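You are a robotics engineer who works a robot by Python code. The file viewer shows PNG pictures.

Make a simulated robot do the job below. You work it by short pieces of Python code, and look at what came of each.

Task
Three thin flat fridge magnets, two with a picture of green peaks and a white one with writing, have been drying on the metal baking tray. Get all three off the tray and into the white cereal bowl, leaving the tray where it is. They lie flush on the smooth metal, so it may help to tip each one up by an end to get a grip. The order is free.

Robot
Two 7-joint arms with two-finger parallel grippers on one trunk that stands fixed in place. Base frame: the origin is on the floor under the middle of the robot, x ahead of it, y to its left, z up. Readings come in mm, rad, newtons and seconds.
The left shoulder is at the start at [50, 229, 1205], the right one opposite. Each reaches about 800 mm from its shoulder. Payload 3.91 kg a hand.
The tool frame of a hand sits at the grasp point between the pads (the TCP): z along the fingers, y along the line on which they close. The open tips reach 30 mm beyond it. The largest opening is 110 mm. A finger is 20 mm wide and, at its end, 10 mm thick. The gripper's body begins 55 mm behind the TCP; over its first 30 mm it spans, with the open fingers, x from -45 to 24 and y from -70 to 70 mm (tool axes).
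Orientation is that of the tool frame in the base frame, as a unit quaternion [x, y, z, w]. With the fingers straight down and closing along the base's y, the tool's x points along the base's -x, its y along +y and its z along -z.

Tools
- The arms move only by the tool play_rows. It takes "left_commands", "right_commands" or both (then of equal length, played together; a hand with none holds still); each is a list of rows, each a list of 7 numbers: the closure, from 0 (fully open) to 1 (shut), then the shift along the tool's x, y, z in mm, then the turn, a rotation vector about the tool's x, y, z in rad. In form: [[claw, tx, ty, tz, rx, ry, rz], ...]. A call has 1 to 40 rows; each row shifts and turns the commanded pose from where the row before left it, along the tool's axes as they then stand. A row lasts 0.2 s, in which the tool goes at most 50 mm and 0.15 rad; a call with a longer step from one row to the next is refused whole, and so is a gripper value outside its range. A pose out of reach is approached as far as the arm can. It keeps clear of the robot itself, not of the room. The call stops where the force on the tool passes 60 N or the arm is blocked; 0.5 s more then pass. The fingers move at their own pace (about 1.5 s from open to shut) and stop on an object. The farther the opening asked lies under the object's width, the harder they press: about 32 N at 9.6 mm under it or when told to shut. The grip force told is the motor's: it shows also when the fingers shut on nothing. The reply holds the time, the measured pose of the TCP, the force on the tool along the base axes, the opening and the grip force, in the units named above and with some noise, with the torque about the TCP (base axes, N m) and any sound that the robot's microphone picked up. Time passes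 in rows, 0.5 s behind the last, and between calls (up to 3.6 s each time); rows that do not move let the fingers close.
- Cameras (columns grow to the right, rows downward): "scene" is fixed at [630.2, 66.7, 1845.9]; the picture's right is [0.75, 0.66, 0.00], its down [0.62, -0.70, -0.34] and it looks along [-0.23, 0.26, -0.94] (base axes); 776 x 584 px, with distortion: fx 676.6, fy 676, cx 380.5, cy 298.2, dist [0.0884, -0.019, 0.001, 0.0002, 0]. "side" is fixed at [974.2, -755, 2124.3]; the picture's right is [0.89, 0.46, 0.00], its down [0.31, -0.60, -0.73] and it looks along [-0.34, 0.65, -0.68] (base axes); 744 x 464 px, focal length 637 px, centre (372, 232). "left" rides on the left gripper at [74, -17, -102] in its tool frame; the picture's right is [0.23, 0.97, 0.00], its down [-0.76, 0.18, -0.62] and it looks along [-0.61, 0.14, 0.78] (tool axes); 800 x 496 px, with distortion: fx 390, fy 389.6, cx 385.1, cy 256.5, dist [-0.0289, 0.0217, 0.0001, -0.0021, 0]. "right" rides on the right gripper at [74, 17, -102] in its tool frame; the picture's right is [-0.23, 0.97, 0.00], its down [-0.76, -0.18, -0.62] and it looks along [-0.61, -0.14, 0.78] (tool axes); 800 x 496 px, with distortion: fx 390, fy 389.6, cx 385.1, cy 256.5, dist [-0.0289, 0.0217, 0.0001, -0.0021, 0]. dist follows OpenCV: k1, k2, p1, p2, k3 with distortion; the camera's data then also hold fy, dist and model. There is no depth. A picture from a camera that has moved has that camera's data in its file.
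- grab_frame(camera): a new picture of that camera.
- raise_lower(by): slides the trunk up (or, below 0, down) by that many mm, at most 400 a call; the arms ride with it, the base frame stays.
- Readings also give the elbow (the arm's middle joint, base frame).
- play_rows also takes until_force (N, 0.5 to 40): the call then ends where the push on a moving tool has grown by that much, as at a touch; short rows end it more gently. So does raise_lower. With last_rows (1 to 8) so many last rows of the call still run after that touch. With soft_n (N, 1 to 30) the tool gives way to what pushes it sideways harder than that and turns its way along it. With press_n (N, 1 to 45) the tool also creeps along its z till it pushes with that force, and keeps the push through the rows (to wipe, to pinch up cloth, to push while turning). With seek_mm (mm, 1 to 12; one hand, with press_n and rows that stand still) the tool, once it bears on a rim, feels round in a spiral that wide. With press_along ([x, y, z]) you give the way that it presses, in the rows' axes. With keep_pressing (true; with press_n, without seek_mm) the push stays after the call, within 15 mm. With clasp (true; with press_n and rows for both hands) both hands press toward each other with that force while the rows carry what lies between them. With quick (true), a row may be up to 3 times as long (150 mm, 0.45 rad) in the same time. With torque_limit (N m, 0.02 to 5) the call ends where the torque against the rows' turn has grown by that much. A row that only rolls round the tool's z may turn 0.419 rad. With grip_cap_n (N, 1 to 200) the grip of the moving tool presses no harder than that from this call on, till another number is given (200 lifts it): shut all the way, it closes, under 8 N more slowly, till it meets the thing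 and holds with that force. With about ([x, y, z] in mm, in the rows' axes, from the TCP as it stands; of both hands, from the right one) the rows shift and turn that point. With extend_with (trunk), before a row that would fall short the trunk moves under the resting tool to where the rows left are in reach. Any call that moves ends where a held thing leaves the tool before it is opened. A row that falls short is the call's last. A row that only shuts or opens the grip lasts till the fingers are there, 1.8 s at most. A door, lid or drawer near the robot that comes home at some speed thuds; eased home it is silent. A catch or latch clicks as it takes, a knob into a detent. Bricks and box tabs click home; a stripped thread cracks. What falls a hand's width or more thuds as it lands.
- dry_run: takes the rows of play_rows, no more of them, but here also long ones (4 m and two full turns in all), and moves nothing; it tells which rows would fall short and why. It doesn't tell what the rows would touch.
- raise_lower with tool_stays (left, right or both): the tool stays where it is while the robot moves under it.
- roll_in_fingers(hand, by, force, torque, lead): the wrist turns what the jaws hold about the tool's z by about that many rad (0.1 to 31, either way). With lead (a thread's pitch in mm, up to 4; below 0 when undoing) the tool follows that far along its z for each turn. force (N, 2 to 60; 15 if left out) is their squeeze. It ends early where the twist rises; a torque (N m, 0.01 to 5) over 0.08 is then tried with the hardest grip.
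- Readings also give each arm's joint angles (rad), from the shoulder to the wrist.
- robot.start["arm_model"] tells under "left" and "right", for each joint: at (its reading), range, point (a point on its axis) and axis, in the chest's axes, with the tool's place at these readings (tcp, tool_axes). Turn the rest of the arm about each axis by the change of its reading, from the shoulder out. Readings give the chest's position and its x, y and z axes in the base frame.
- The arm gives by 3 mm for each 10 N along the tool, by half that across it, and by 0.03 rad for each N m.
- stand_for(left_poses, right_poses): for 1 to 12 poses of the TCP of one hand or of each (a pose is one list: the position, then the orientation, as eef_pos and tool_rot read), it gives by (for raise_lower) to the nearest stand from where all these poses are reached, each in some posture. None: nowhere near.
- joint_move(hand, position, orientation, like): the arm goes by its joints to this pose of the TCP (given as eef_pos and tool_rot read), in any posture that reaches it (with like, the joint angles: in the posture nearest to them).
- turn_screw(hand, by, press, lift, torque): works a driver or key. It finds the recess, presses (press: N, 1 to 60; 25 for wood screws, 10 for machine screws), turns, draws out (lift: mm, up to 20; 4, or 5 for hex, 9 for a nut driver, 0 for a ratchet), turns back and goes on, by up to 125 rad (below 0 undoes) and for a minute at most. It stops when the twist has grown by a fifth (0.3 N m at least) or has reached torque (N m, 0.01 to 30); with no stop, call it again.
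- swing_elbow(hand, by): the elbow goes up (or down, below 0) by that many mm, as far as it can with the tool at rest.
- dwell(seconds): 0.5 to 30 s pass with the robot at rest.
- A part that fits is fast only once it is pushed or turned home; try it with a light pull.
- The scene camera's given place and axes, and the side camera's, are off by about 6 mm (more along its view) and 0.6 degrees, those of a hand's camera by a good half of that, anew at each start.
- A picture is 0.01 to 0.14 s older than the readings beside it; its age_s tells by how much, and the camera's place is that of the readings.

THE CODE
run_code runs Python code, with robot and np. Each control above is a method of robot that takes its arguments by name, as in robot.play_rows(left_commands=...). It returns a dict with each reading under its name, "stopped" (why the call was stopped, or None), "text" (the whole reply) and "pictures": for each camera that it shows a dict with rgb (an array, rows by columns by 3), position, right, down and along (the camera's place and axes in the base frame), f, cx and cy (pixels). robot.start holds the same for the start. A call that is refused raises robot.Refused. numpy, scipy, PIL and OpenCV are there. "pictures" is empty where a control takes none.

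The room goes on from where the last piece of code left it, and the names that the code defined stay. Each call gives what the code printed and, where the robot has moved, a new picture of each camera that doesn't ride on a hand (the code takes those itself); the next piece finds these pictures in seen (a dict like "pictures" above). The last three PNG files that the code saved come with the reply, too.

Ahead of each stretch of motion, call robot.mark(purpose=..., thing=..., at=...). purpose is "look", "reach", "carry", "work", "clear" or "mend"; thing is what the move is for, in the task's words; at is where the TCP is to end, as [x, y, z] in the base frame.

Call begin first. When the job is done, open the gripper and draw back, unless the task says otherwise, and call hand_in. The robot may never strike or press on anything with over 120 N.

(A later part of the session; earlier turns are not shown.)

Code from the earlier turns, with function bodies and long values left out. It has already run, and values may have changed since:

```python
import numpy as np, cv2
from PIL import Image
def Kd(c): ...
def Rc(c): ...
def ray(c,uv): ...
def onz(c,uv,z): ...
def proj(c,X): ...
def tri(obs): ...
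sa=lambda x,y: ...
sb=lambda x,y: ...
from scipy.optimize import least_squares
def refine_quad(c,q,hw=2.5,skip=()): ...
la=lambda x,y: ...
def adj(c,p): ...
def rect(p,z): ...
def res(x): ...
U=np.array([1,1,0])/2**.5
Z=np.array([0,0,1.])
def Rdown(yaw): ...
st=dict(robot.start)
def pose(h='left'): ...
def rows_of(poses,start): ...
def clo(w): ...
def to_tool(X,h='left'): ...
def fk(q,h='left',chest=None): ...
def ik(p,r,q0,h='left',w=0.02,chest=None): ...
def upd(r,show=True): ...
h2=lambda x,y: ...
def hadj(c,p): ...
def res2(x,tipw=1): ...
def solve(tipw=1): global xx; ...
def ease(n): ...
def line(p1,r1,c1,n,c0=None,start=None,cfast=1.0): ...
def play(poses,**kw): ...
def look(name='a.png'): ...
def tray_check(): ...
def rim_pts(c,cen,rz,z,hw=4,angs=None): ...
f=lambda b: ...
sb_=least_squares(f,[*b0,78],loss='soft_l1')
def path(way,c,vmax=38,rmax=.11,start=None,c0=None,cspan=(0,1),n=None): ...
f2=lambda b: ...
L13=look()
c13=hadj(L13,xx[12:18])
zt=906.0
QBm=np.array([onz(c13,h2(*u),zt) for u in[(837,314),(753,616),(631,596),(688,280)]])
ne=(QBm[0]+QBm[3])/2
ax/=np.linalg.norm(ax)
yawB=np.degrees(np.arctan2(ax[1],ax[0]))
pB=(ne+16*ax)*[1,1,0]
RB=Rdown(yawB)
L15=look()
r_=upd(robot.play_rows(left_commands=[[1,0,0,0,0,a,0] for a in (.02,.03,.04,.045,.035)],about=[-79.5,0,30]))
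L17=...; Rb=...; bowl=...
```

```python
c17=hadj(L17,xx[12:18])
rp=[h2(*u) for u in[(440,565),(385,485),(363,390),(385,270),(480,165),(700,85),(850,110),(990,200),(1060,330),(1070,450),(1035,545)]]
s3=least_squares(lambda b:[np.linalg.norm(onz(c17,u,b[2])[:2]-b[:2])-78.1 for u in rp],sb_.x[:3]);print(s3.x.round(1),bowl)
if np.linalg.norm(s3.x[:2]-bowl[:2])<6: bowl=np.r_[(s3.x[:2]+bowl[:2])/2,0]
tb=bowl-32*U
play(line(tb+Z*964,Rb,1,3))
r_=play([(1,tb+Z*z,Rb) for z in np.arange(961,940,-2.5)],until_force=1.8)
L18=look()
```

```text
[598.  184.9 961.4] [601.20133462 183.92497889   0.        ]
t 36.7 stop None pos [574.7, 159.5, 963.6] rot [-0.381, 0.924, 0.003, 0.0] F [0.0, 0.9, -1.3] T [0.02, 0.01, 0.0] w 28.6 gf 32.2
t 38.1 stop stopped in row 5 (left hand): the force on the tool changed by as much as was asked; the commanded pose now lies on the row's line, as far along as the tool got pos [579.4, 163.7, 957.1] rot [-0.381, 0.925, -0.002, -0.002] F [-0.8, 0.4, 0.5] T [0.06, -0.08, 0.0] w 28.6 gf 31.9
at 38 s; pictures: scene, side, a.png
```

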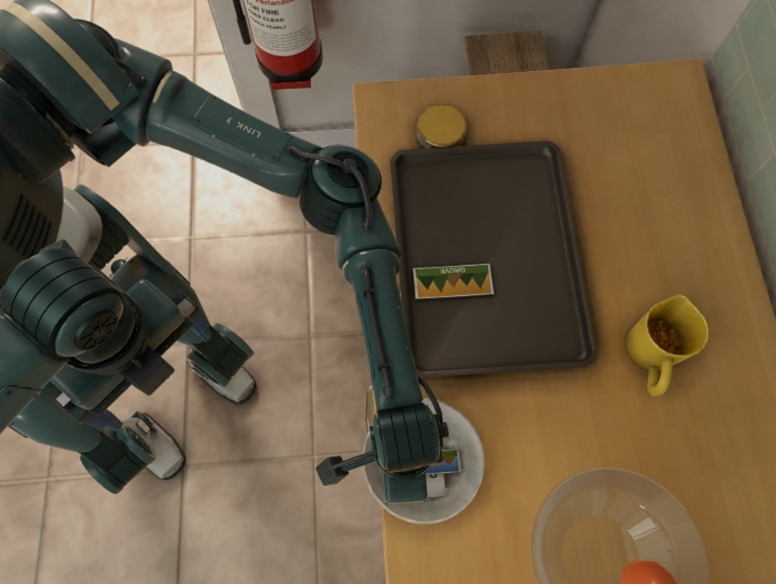

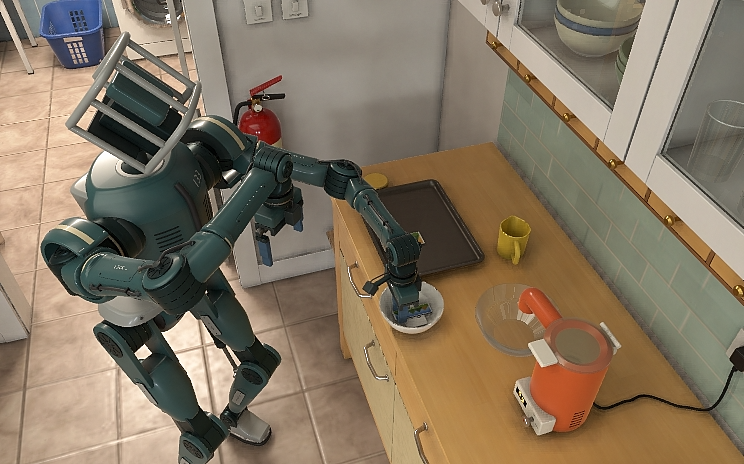

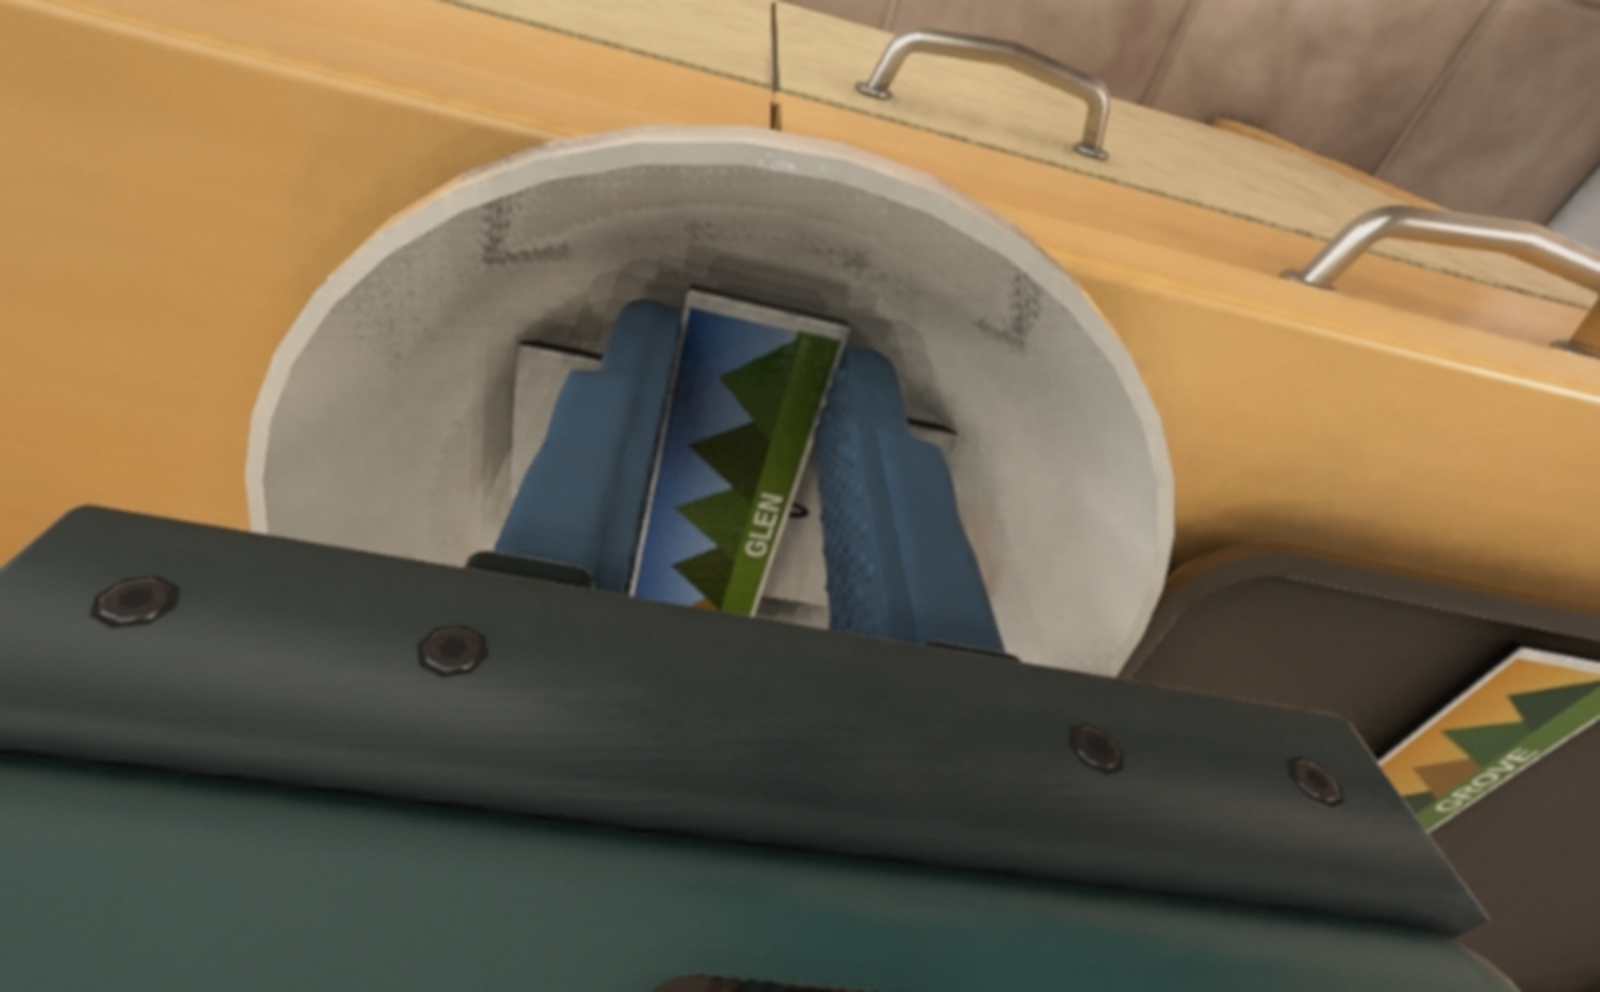

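```python
c15=hadj(L15,xx[12:18])
QGm=np.array([onz(c15,h2(*u),906.2) for u in[(913,224),(993,1),(627,1),(612,146)]]);print(QGm.round(1),np.linalg.norm(QGm[0]-QGm[3]))
fe=(QGm[0]+QGm[3])/2;pG=(fe-17*U)*[1,1,0];RG=Rdown(45);print(pG)
p,r=pose();p2=p*[1,1,0]
up=[(clo(37),p+Z*1,r),(clo(37),p+Z*1,r),(clo(37),p+Z*8,r),(clo(37),p+Z*25,r),(clo(37),p+Z*46,r)]
pa=path([(p2+(pG-p2)*.2+Z*1016,RG),(p2+(pG-p2)*.82+Z*985,RG),(pG+Z*950,RG)],clo(66),start=up[-1][1:])
for c,a,b in pa:print(a.round(0))
d=robot.dry_run(left_commands=rows_of(up+pa,pose()))['text'];print(d);assert 'every row' in d
robot.mark(purpose='clear',thing='narrow magnet with green peaks',at=list(map(float,p+Z*46)))
play(up);L19=look('b.png')
if st['left_grip_width']>34:
    robot.mark(purpose='reach',thing='large magnet with green peaks',at=list(map(float,pG+Z*934.3)))
    play(pa);L20=look()
```

```text
[[488.5 478.6 906.2]
 [465.5 456.2 906.2]
 [509.5 429.4 906.2]
 [523.3 443.3 906.2]] 49.571300352952264
[493.8682893  448.91218722   0.        ]
[ 578.  170. 1005.]
[ 572.  188. 1011.]
[ 563.  218. 1016.]
[ 554.  249. 1015.]
[ 544.  281. 1012.]
[ 535.  313. 1007.]
[ 525.  344. 1000.]
[516. 374. 992.]
[508. 402. 983.]
[500. 429. 967.]
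[495. 444. 954.]
[494. 449. 950.]
every row is in reach
t 39.6 stop None pos [579.1, 164.7, 1002.8] rot [-0.38, 0.925, -0.003, -0.003] F [-0.5, -0.1, 0.4] T [-0.03, -0.02, -0.01] w 37.4 gf 0.0
t 42.4 stop None pos [491.7, 446.8, 950.3] rot [-0.385, 0.923, 0.002, 0.001] F [0.5, 0.2, 0.2] T [0.04, 0.0, -0.03] w 66.6 gf 0.1
at 42 s; pictures: scene, side, b.png, a.png
```

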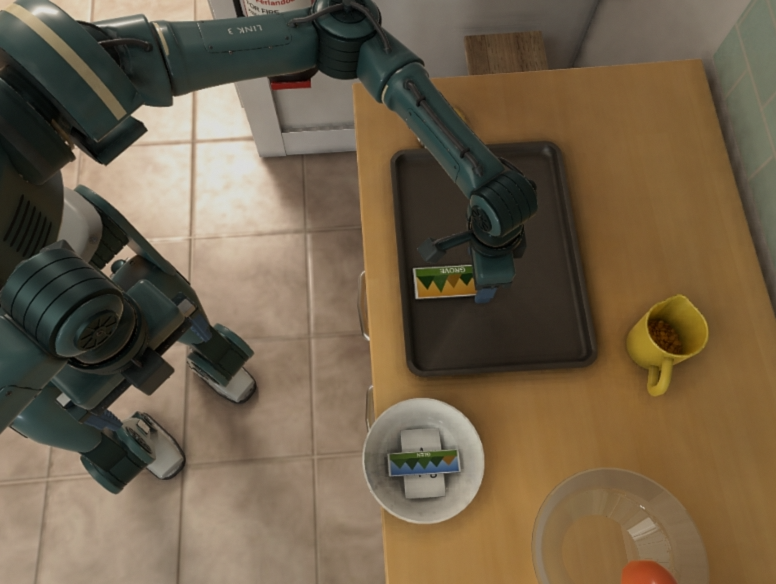

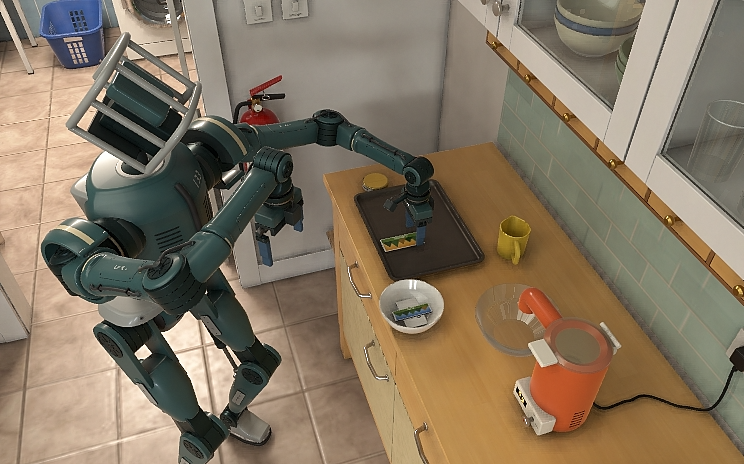

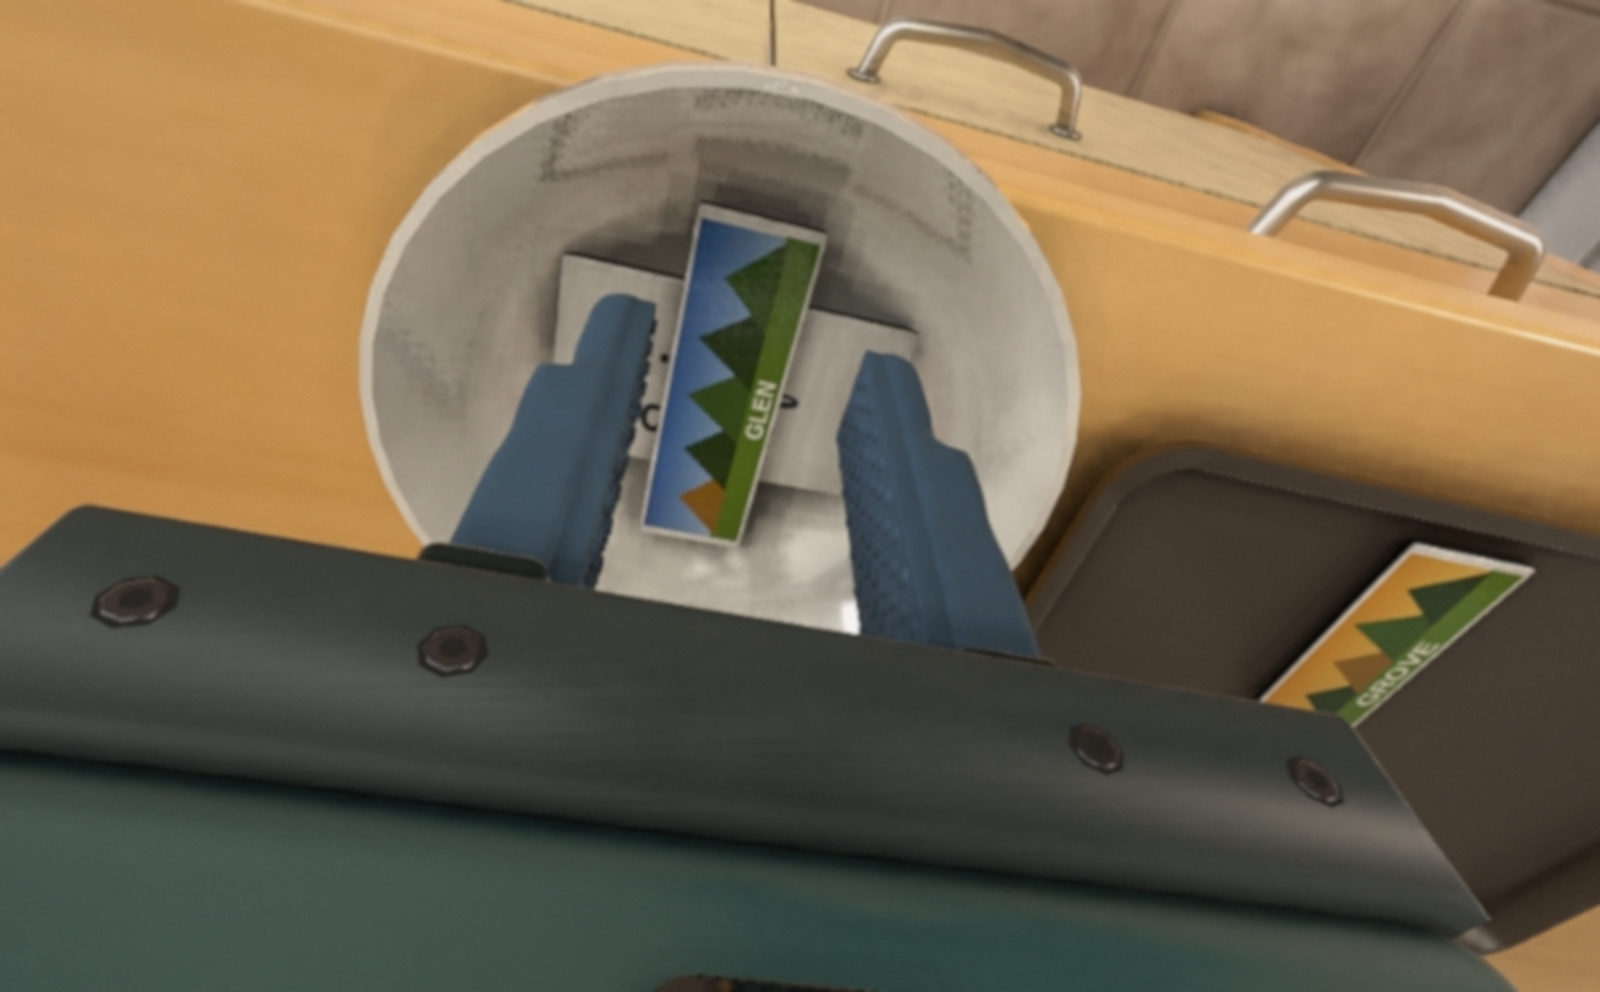

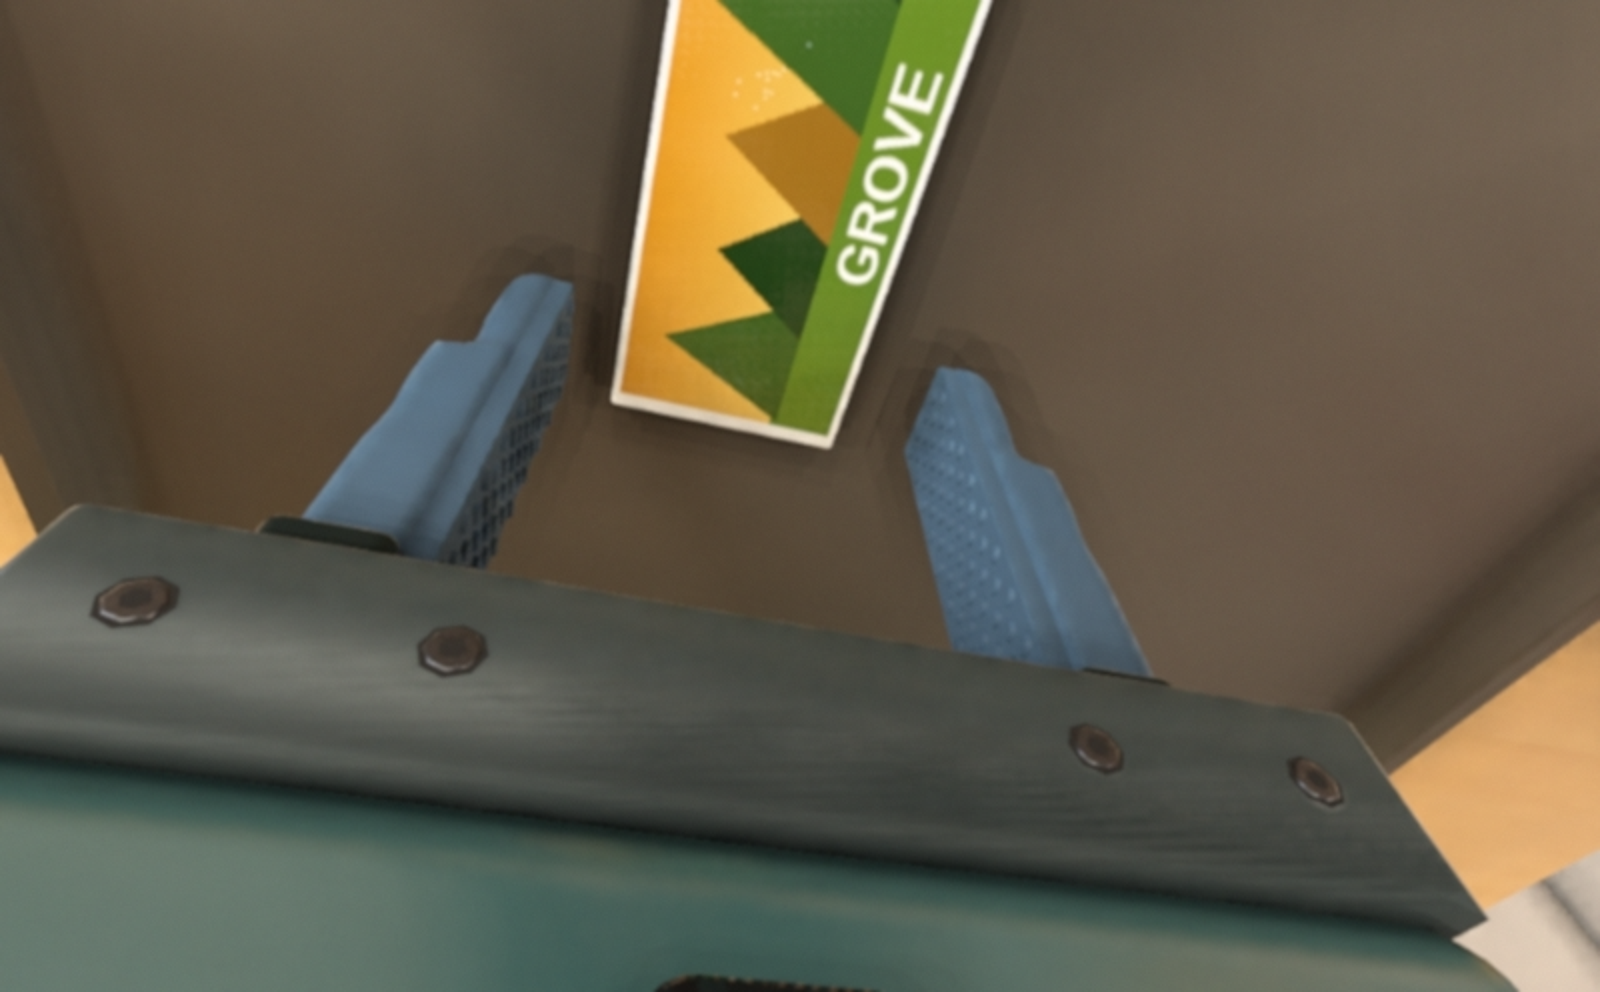

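```python
c20=hadj(L20,xx[12:18])
QGm=np.array([onz(c20,h2(*u),906.2) for u in[(831,449),(993,1),(668,1),(611,402)]]);print(to_tool(QGm).round(1))
fe=(QGm[0]+QGm[3])/2;ax=(QGm[0]-QGm[1])/np.linalg.norm(QGm[0]-QGm[1])+(QGm[3]-QGm[2])/np.linalg.norm(QGm[3]-QGm[2]);ax/=np.linalg.norm(ax);yawG=np.degrees(np.arctan2(ax[1],ax[0]));print(yawG)
pG=(fe-20*ax)*[1,1,0];RG=Rdown(yawG);print(pG)
r_=play([(clo(66),pG+Z*z,RG) for z in (945.5,941.5,938.5,936.5,935,933.5,932,930.5)],until_force=2.5)
L21=look('b.png')
if r_['stopped'] and st['left_eef_pos'][2]<935.5:
    r_=upd(robot.play_rows(left_commands=[[clo(66),0,0,0.6,0,0,0],[1,0,0,0,0,0,0],[1,0,0,0,0,0,0],[1,0,0,0,0,0,0]]))
L22=look()
```

```text
[[-21.4  24.8  44.2]
 [ 67.5  26.3  43.9]
 [ 55.4 -24.2  43.8]
 [-20.5 -25.1  44.1]]
44.423507788408486
[492.27647926 447.75569473   0.        ]
t 44.6 stop stopped in row 8 (left hand): the force on the tool changed by as much as was asked; the commanded pose now lies on the row's line, as far along as the tool got pos [492.7, 446.9, 934.4] rot [-0.379, 0.925, -0.001, 0.002] F [0.3, -0.5, -0.8] T [0.01, 0.03, 0.02] w 66.6 gf 0.2
t 45.9 stop None pos [492.6, 447.0, 934.3] rot [-0.379, 0.925, -0.001, 0.001] F [1.1, 0.6, 2.1] T [0.0, 0.02, 0.01] w 47.7 gf 31.5
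at 46 s; pictures: scene, side, b.png, a.png
```

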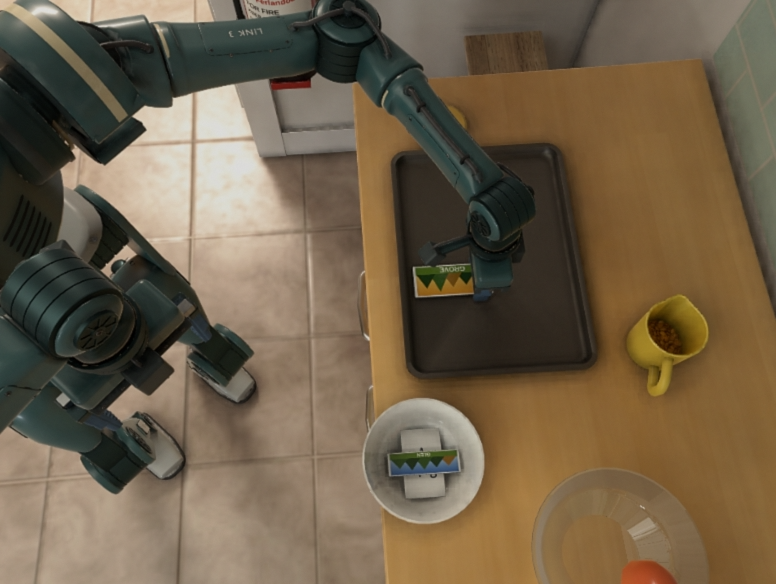

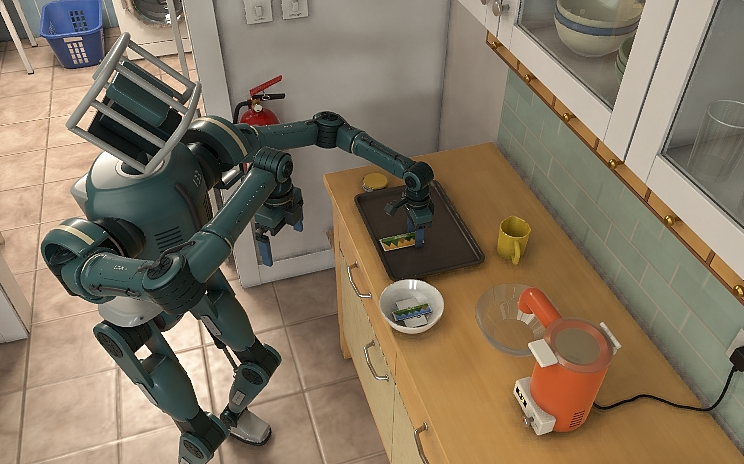

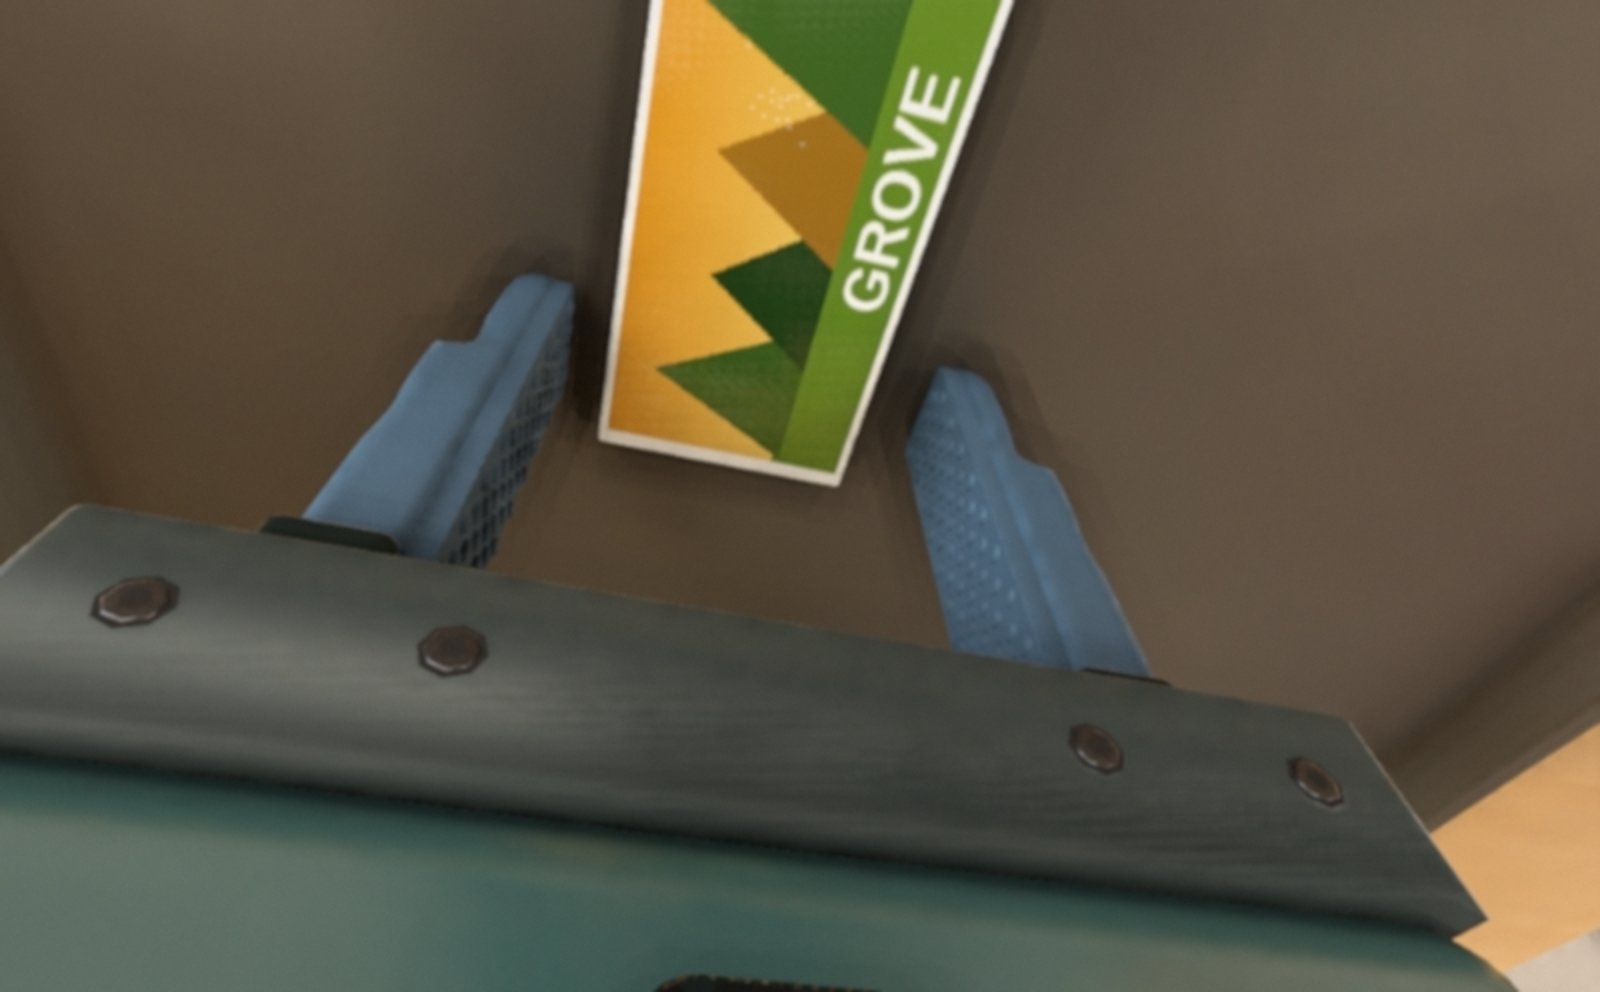

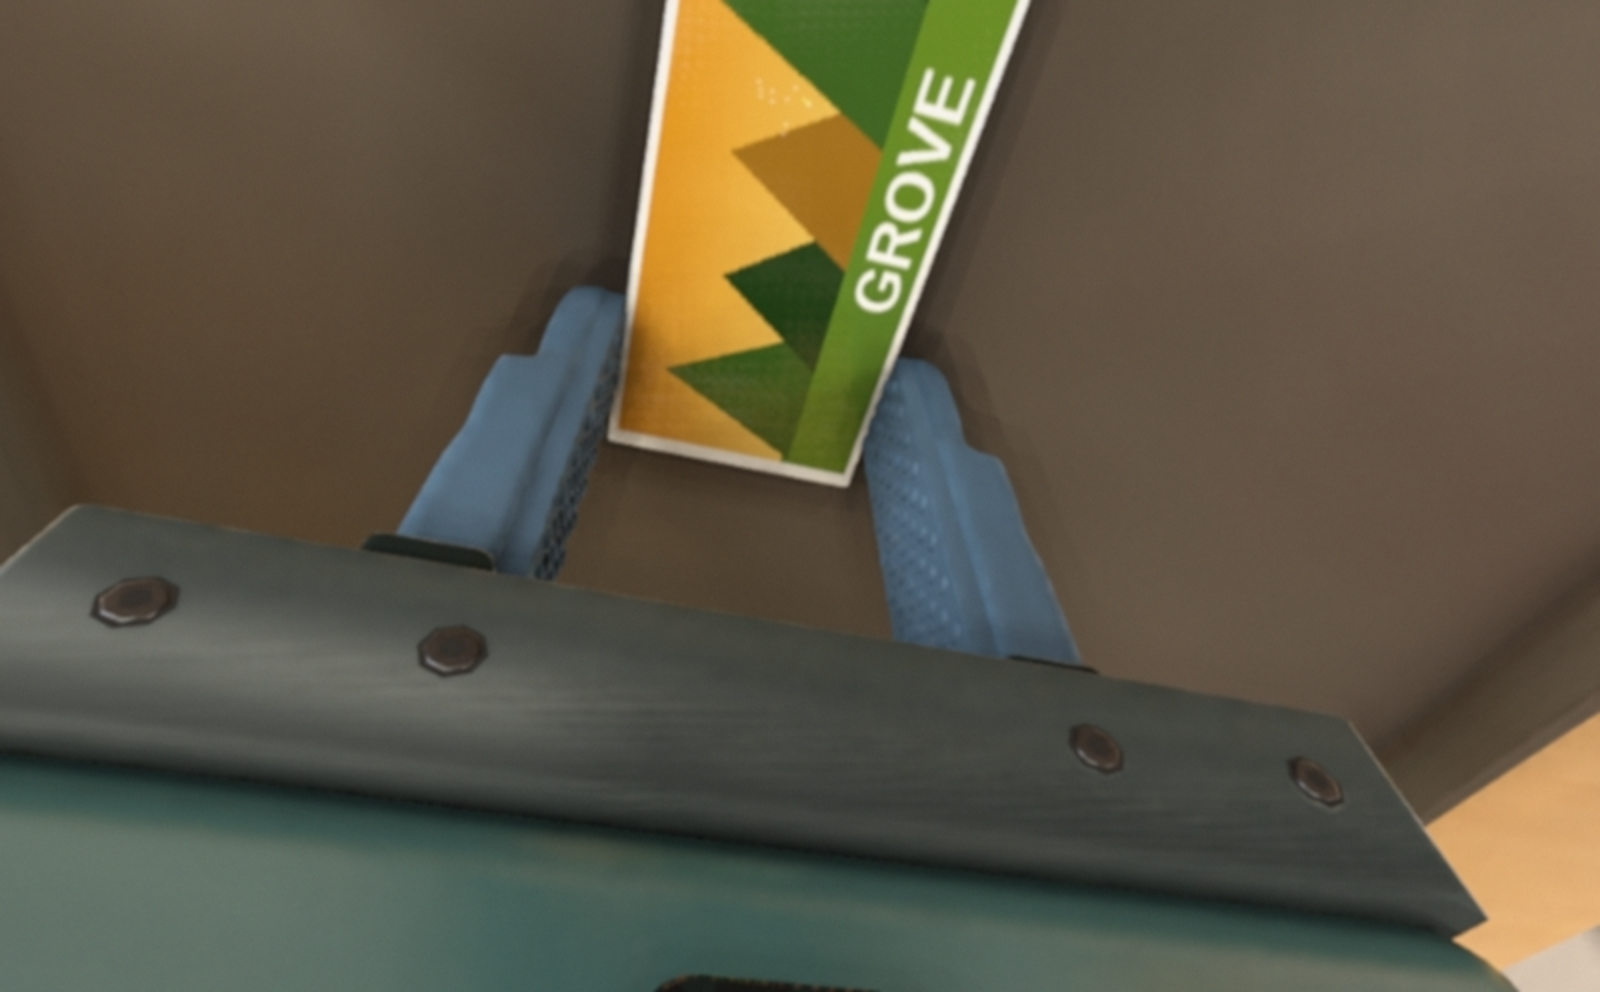

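```python
robot.mark(purpose='work',thing='large magnet with green peaks: tip it up by an end',at=list(map(float,pG+Z*949-U*6)))
r_=upd(robot.play_rows(left_commands=[[1,0,0,0,0,-a,0] for a in (.02,.03,.04,.04,.03)],about=[96,0,30]))
L23=look('b.png')
bowl=np.array([600.,183.5,0])
if st['left_grip_force']>25 and 45<st['left_grip_width']<51:
    Rb=Rdown(45);tb=bowl+38*U;p,r=pose();p2=p*[1,1,0]
    pa=path([(p+Z*35+U*4,r),(p2+(tb-p2)*.3+Z*1010,Rb),(p2+(tb-p2)*.78+Z*1020,Rb),(tb+Z*1003,Rb)],1,vmax=34)
    for c,a,b in pa:print(a.round(0),(a+b.apply([96,0,30])).round(0))
    d=robot.dry_run(left_commands=rows_of(pa+[(1,tb+Z*955,Rb)],pose()))['text'];print(d)
    if 'every row' in d:
        robot.mark(purpose='carry',thing='large magnet with green peaks, to the white cereal bowl',at=list(map(float,tb+Z*968)))
        play(pa);L24=look()
```

```text
t 47.2 stop None pos [488.8, 444.3, 949.6] rot [-0.377, 0.923, 0.029, 0.074] F [0.5, 1.3, -1.1] T [0.01, 0.04, -0.03] w 47.7 gf 31.8
[489. 446. 957.] [425. 382. 912.]
[490. 447. 976.] [426. 384. 931.]
[496. 441. 993.] [431. 378. 950.]
[ 510.  415. 1003.] [443. 349. 966.]
[ 526.  382. 1009.] [458. 315. 978.]
[ 540.  356. 1013.] [472. 288. 983.]
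[ 555.  331. 1016.] [487. 263. 986.]
[ 571.  305. 1018.] [503. 237. 988.]
[ 586.  280. 1020.] [518. 212. 990.]
[ 601.  255. 1019.] [533. 187. 989.]
[ 615.  230. 1012.] [547. 162. 982.]
[ 624.  215. 1005.] [556. 147. 975.]
[ 627.  210. 1003.] [559. 142. 973.]
every row is in reach
t 50.3 stop None pos [625.1, 210.1, 1000.1] rot [-0.385, 0.923, 0.002, 0.0] F [0.6, -0.4, -0.3] T [0.01, 0.02, 0.01] w 47.7 gf 31.7
at 50 s; pictures: scene, side, b.png, a.png
```

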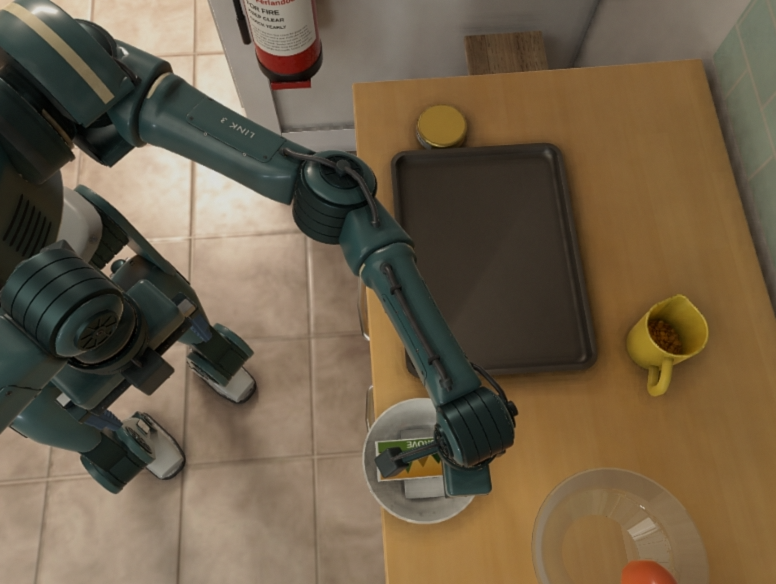

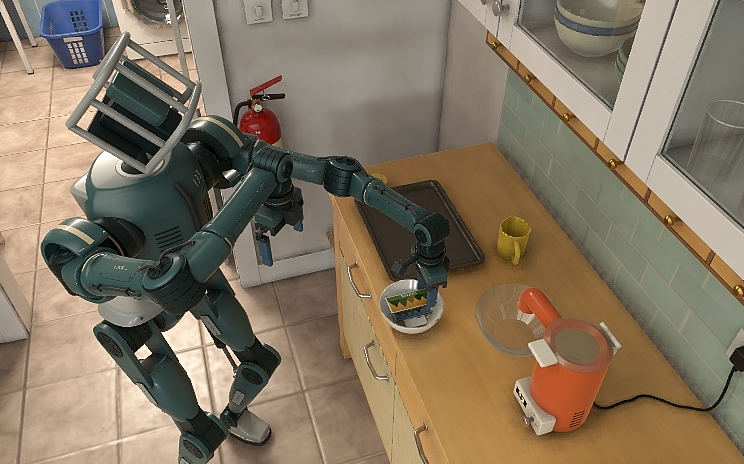

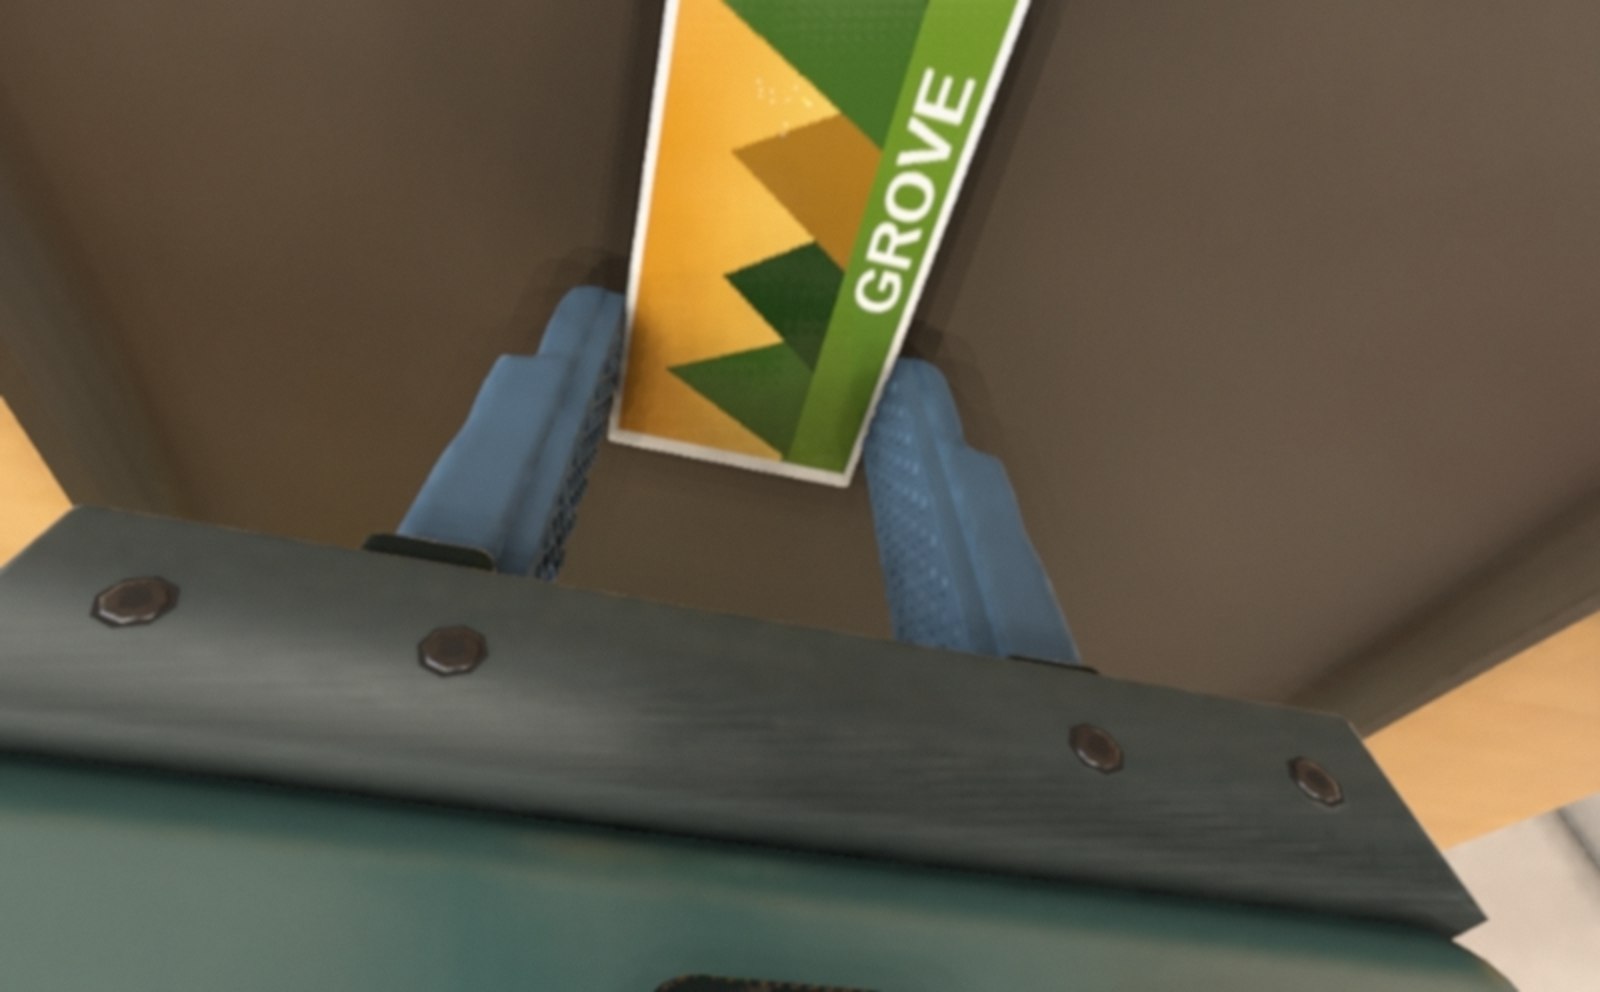

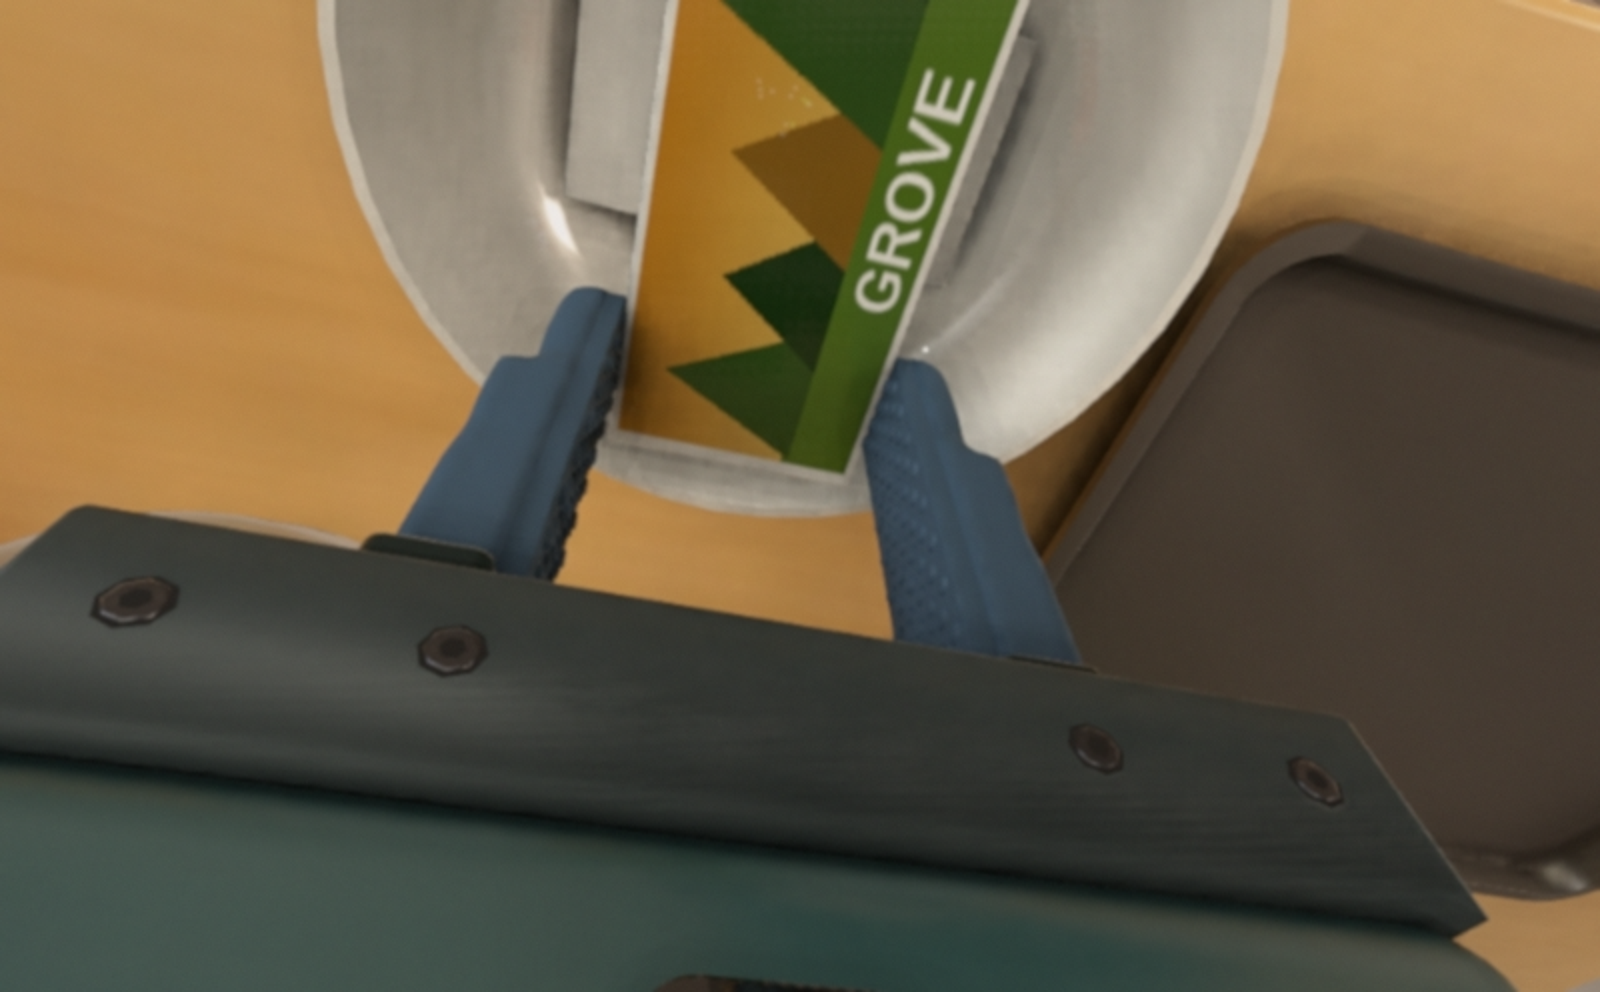

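```python
c24=hadj(L24,xx[12:18])
rp=[h2(*u) for u in[(318,20),(338,160),(385,280),(470,398),(640,492),(760,516),(850,514),(1030,450),(1145,350),(1235,215),(1283,60)]]
s3=least_squares(lambda b:[np.linalg.norm(onz(c24,u,b[2])[:2]-b[:2])-78.1 for u in rp],sb_.x[:3]);print(s3.x.round(1),bowl,s3.fun.round(1))
if np.linalg.norm(s3.x[:2]-bowl[:2])<6: bowl=np.r_[(s3.x[:2]+bowl[:2])/2,0]
tb=bowl+38*U
p,r=pose()
play(line(tb+Z*982,Rb,1,2))
p,r=pose()
r_=play([(1,p*[1,1,0]+Z*z,r) for z in np.arange(p[2]-3,950,-2.5)],until_force=1.8)
L25=look()
```

```text
[598.1 184.6 962. ] [600.  183.5   0. ] [-1.5 -0.4  0.7  2.4 -0.4 -0.9 -0.6  0.  -0.1  0.5  0.3]
t 51.0 stop None pos [628.5, 210.0, 981.7] rot [-0.38, 0.925, -0.003, 0.001] F [0.5, 0.0, 0.4] T [0.03, 0.0, 0.0] w 47.7 gf 32.1
t 53.5 stop stopped in row 10 (left hand): the force on the tool changed by as much as was asked; the commanded pose now lies on the row's line, as far along as the tool got pos [626.5, 211.6, 962.4] rot [-0.381, 0.925, -0.003, 0.001] F [0.3, -0.1, 0.0] T [-0.05, 0.0, -0.01] w 47.7 gf 32.0
at 54 s; pictures: scene, side, a.png
```

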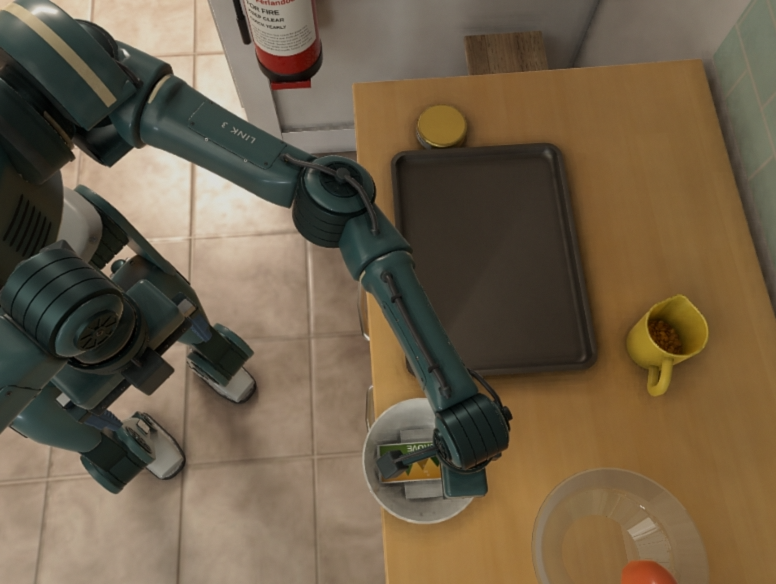

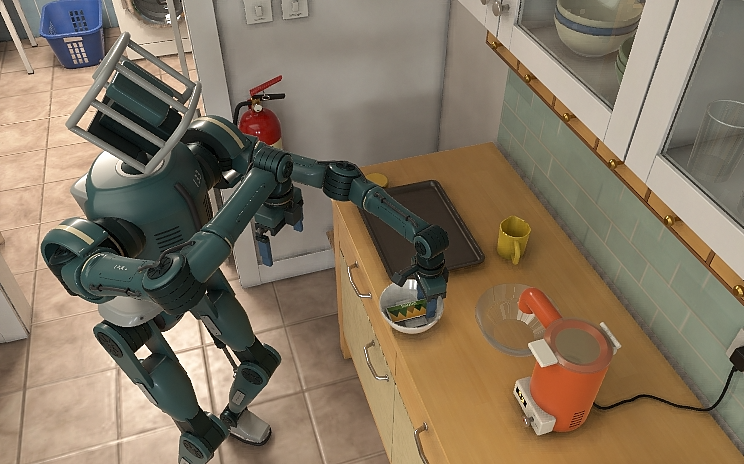

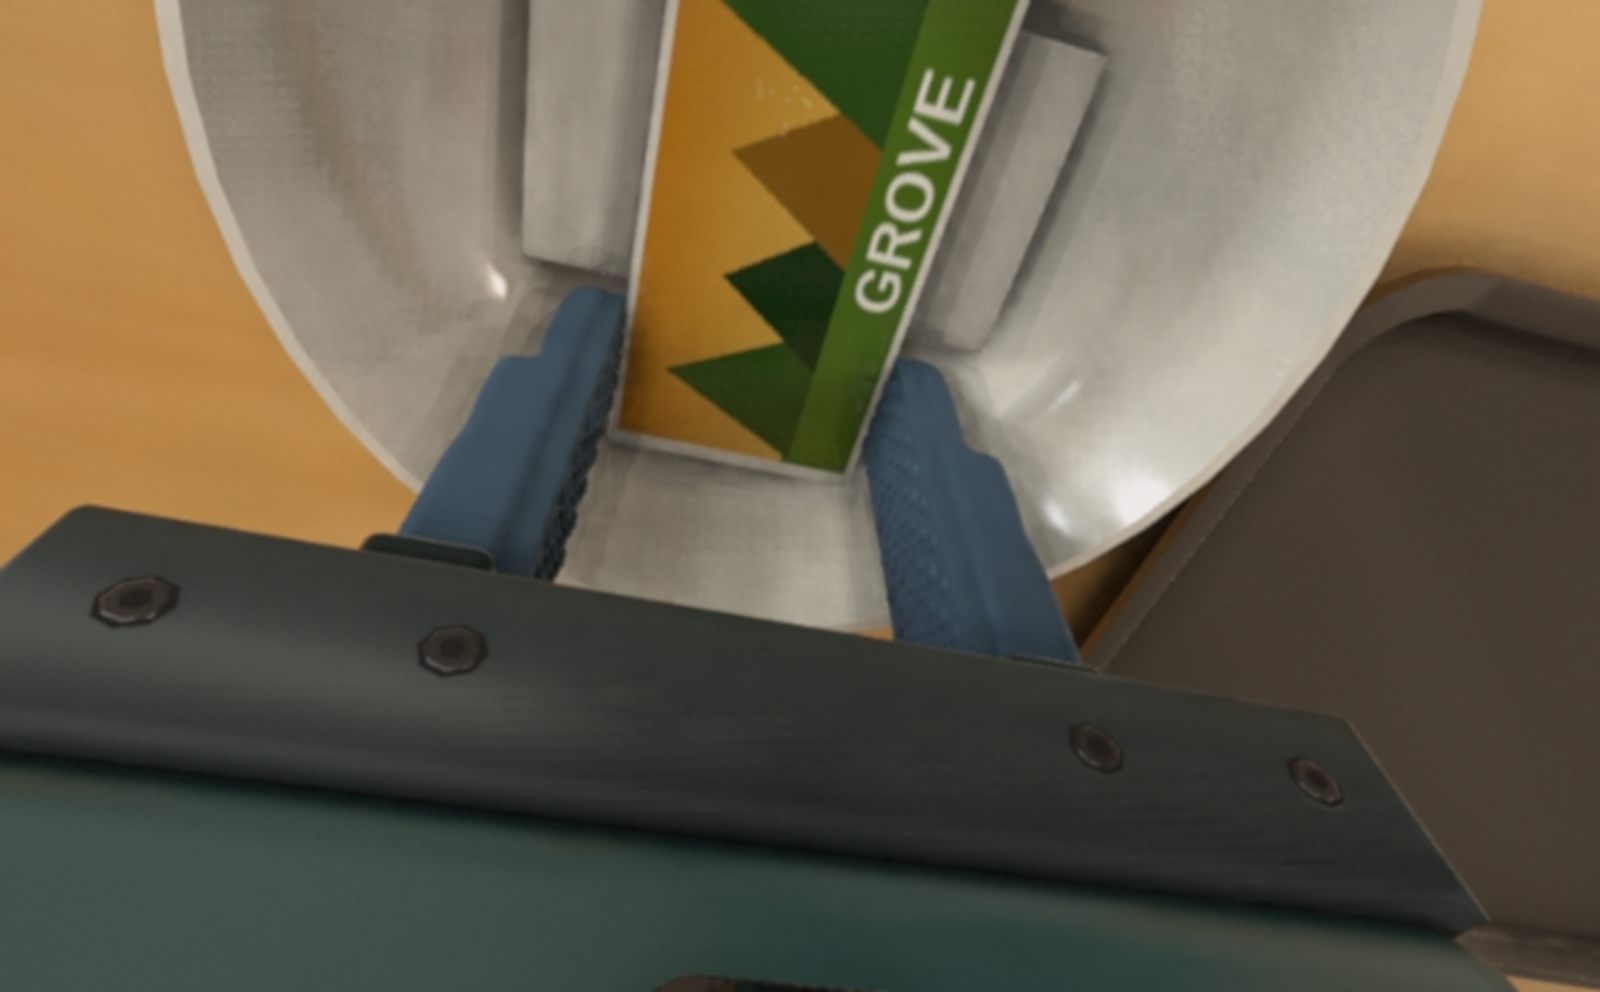

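```python
p,r=pose();end=np.array([490.,330,1100])
robot.mark(purpose='clear',thing='large magnet with green peaks',at=end.tolist())
up=[(clo(55),p+Z*1.5,r),(clo(55),p+Z*1.5,r),(clo(55),p+Z*9,r),(clo(55),p+Z*27,r),(clo(55),p+Z*52,r)]
back=[(0,p+Z*80+(end-p)*[.08,.08,0],r),(0,p+Z*103+(end-p)*[.25,.25,0],r),(0,p+Z*120+(end-p)*[.46,.46,0],r),(0,p+Z*131+(end-p)*[.68,.68,0],r),(0,p+Z*136+(end-p)*[.87,.87,0],r),(0,end,r)]
d=robot.dry_run(left_commands=rows_of(up+back,pose()))['text'];print(d);assert 'every row' in d
r_=play(up+back)
tray_check()
a=robot.grab_frame(camera='scene')['pictures']['scene'];b=robot.grab_frame(camera='side')['pictures']['side']
Image.fromarray(a['rgb']).crop((345,380,505,540)).resize((960,960),Image.BICUBIC).save('a.png')
Image.fromarray(b['rgb']).crop((365,265,460,345)).resize((950,800),Image.BICUBIC).save('b.png')
L26=look('c.png')
```

```text
every row is in reach
t 56.2 stop None pos [492.0, 325.7, 1099.4] rot [-0.38, 0.925, -0.003, 0.003] F [0.4, 0.3, 0.5] T [0.0, -0.01, -0.01] w 110.1 gf 0.1
nl 1 4 0.99 | nr 1 5 0.99 | fl -3 6 0.77 | fr 3 4 0.99 | bowl 2 0 0.86 |
at 56 s; pictures: scene, side, a.png, b.png, c.png
```

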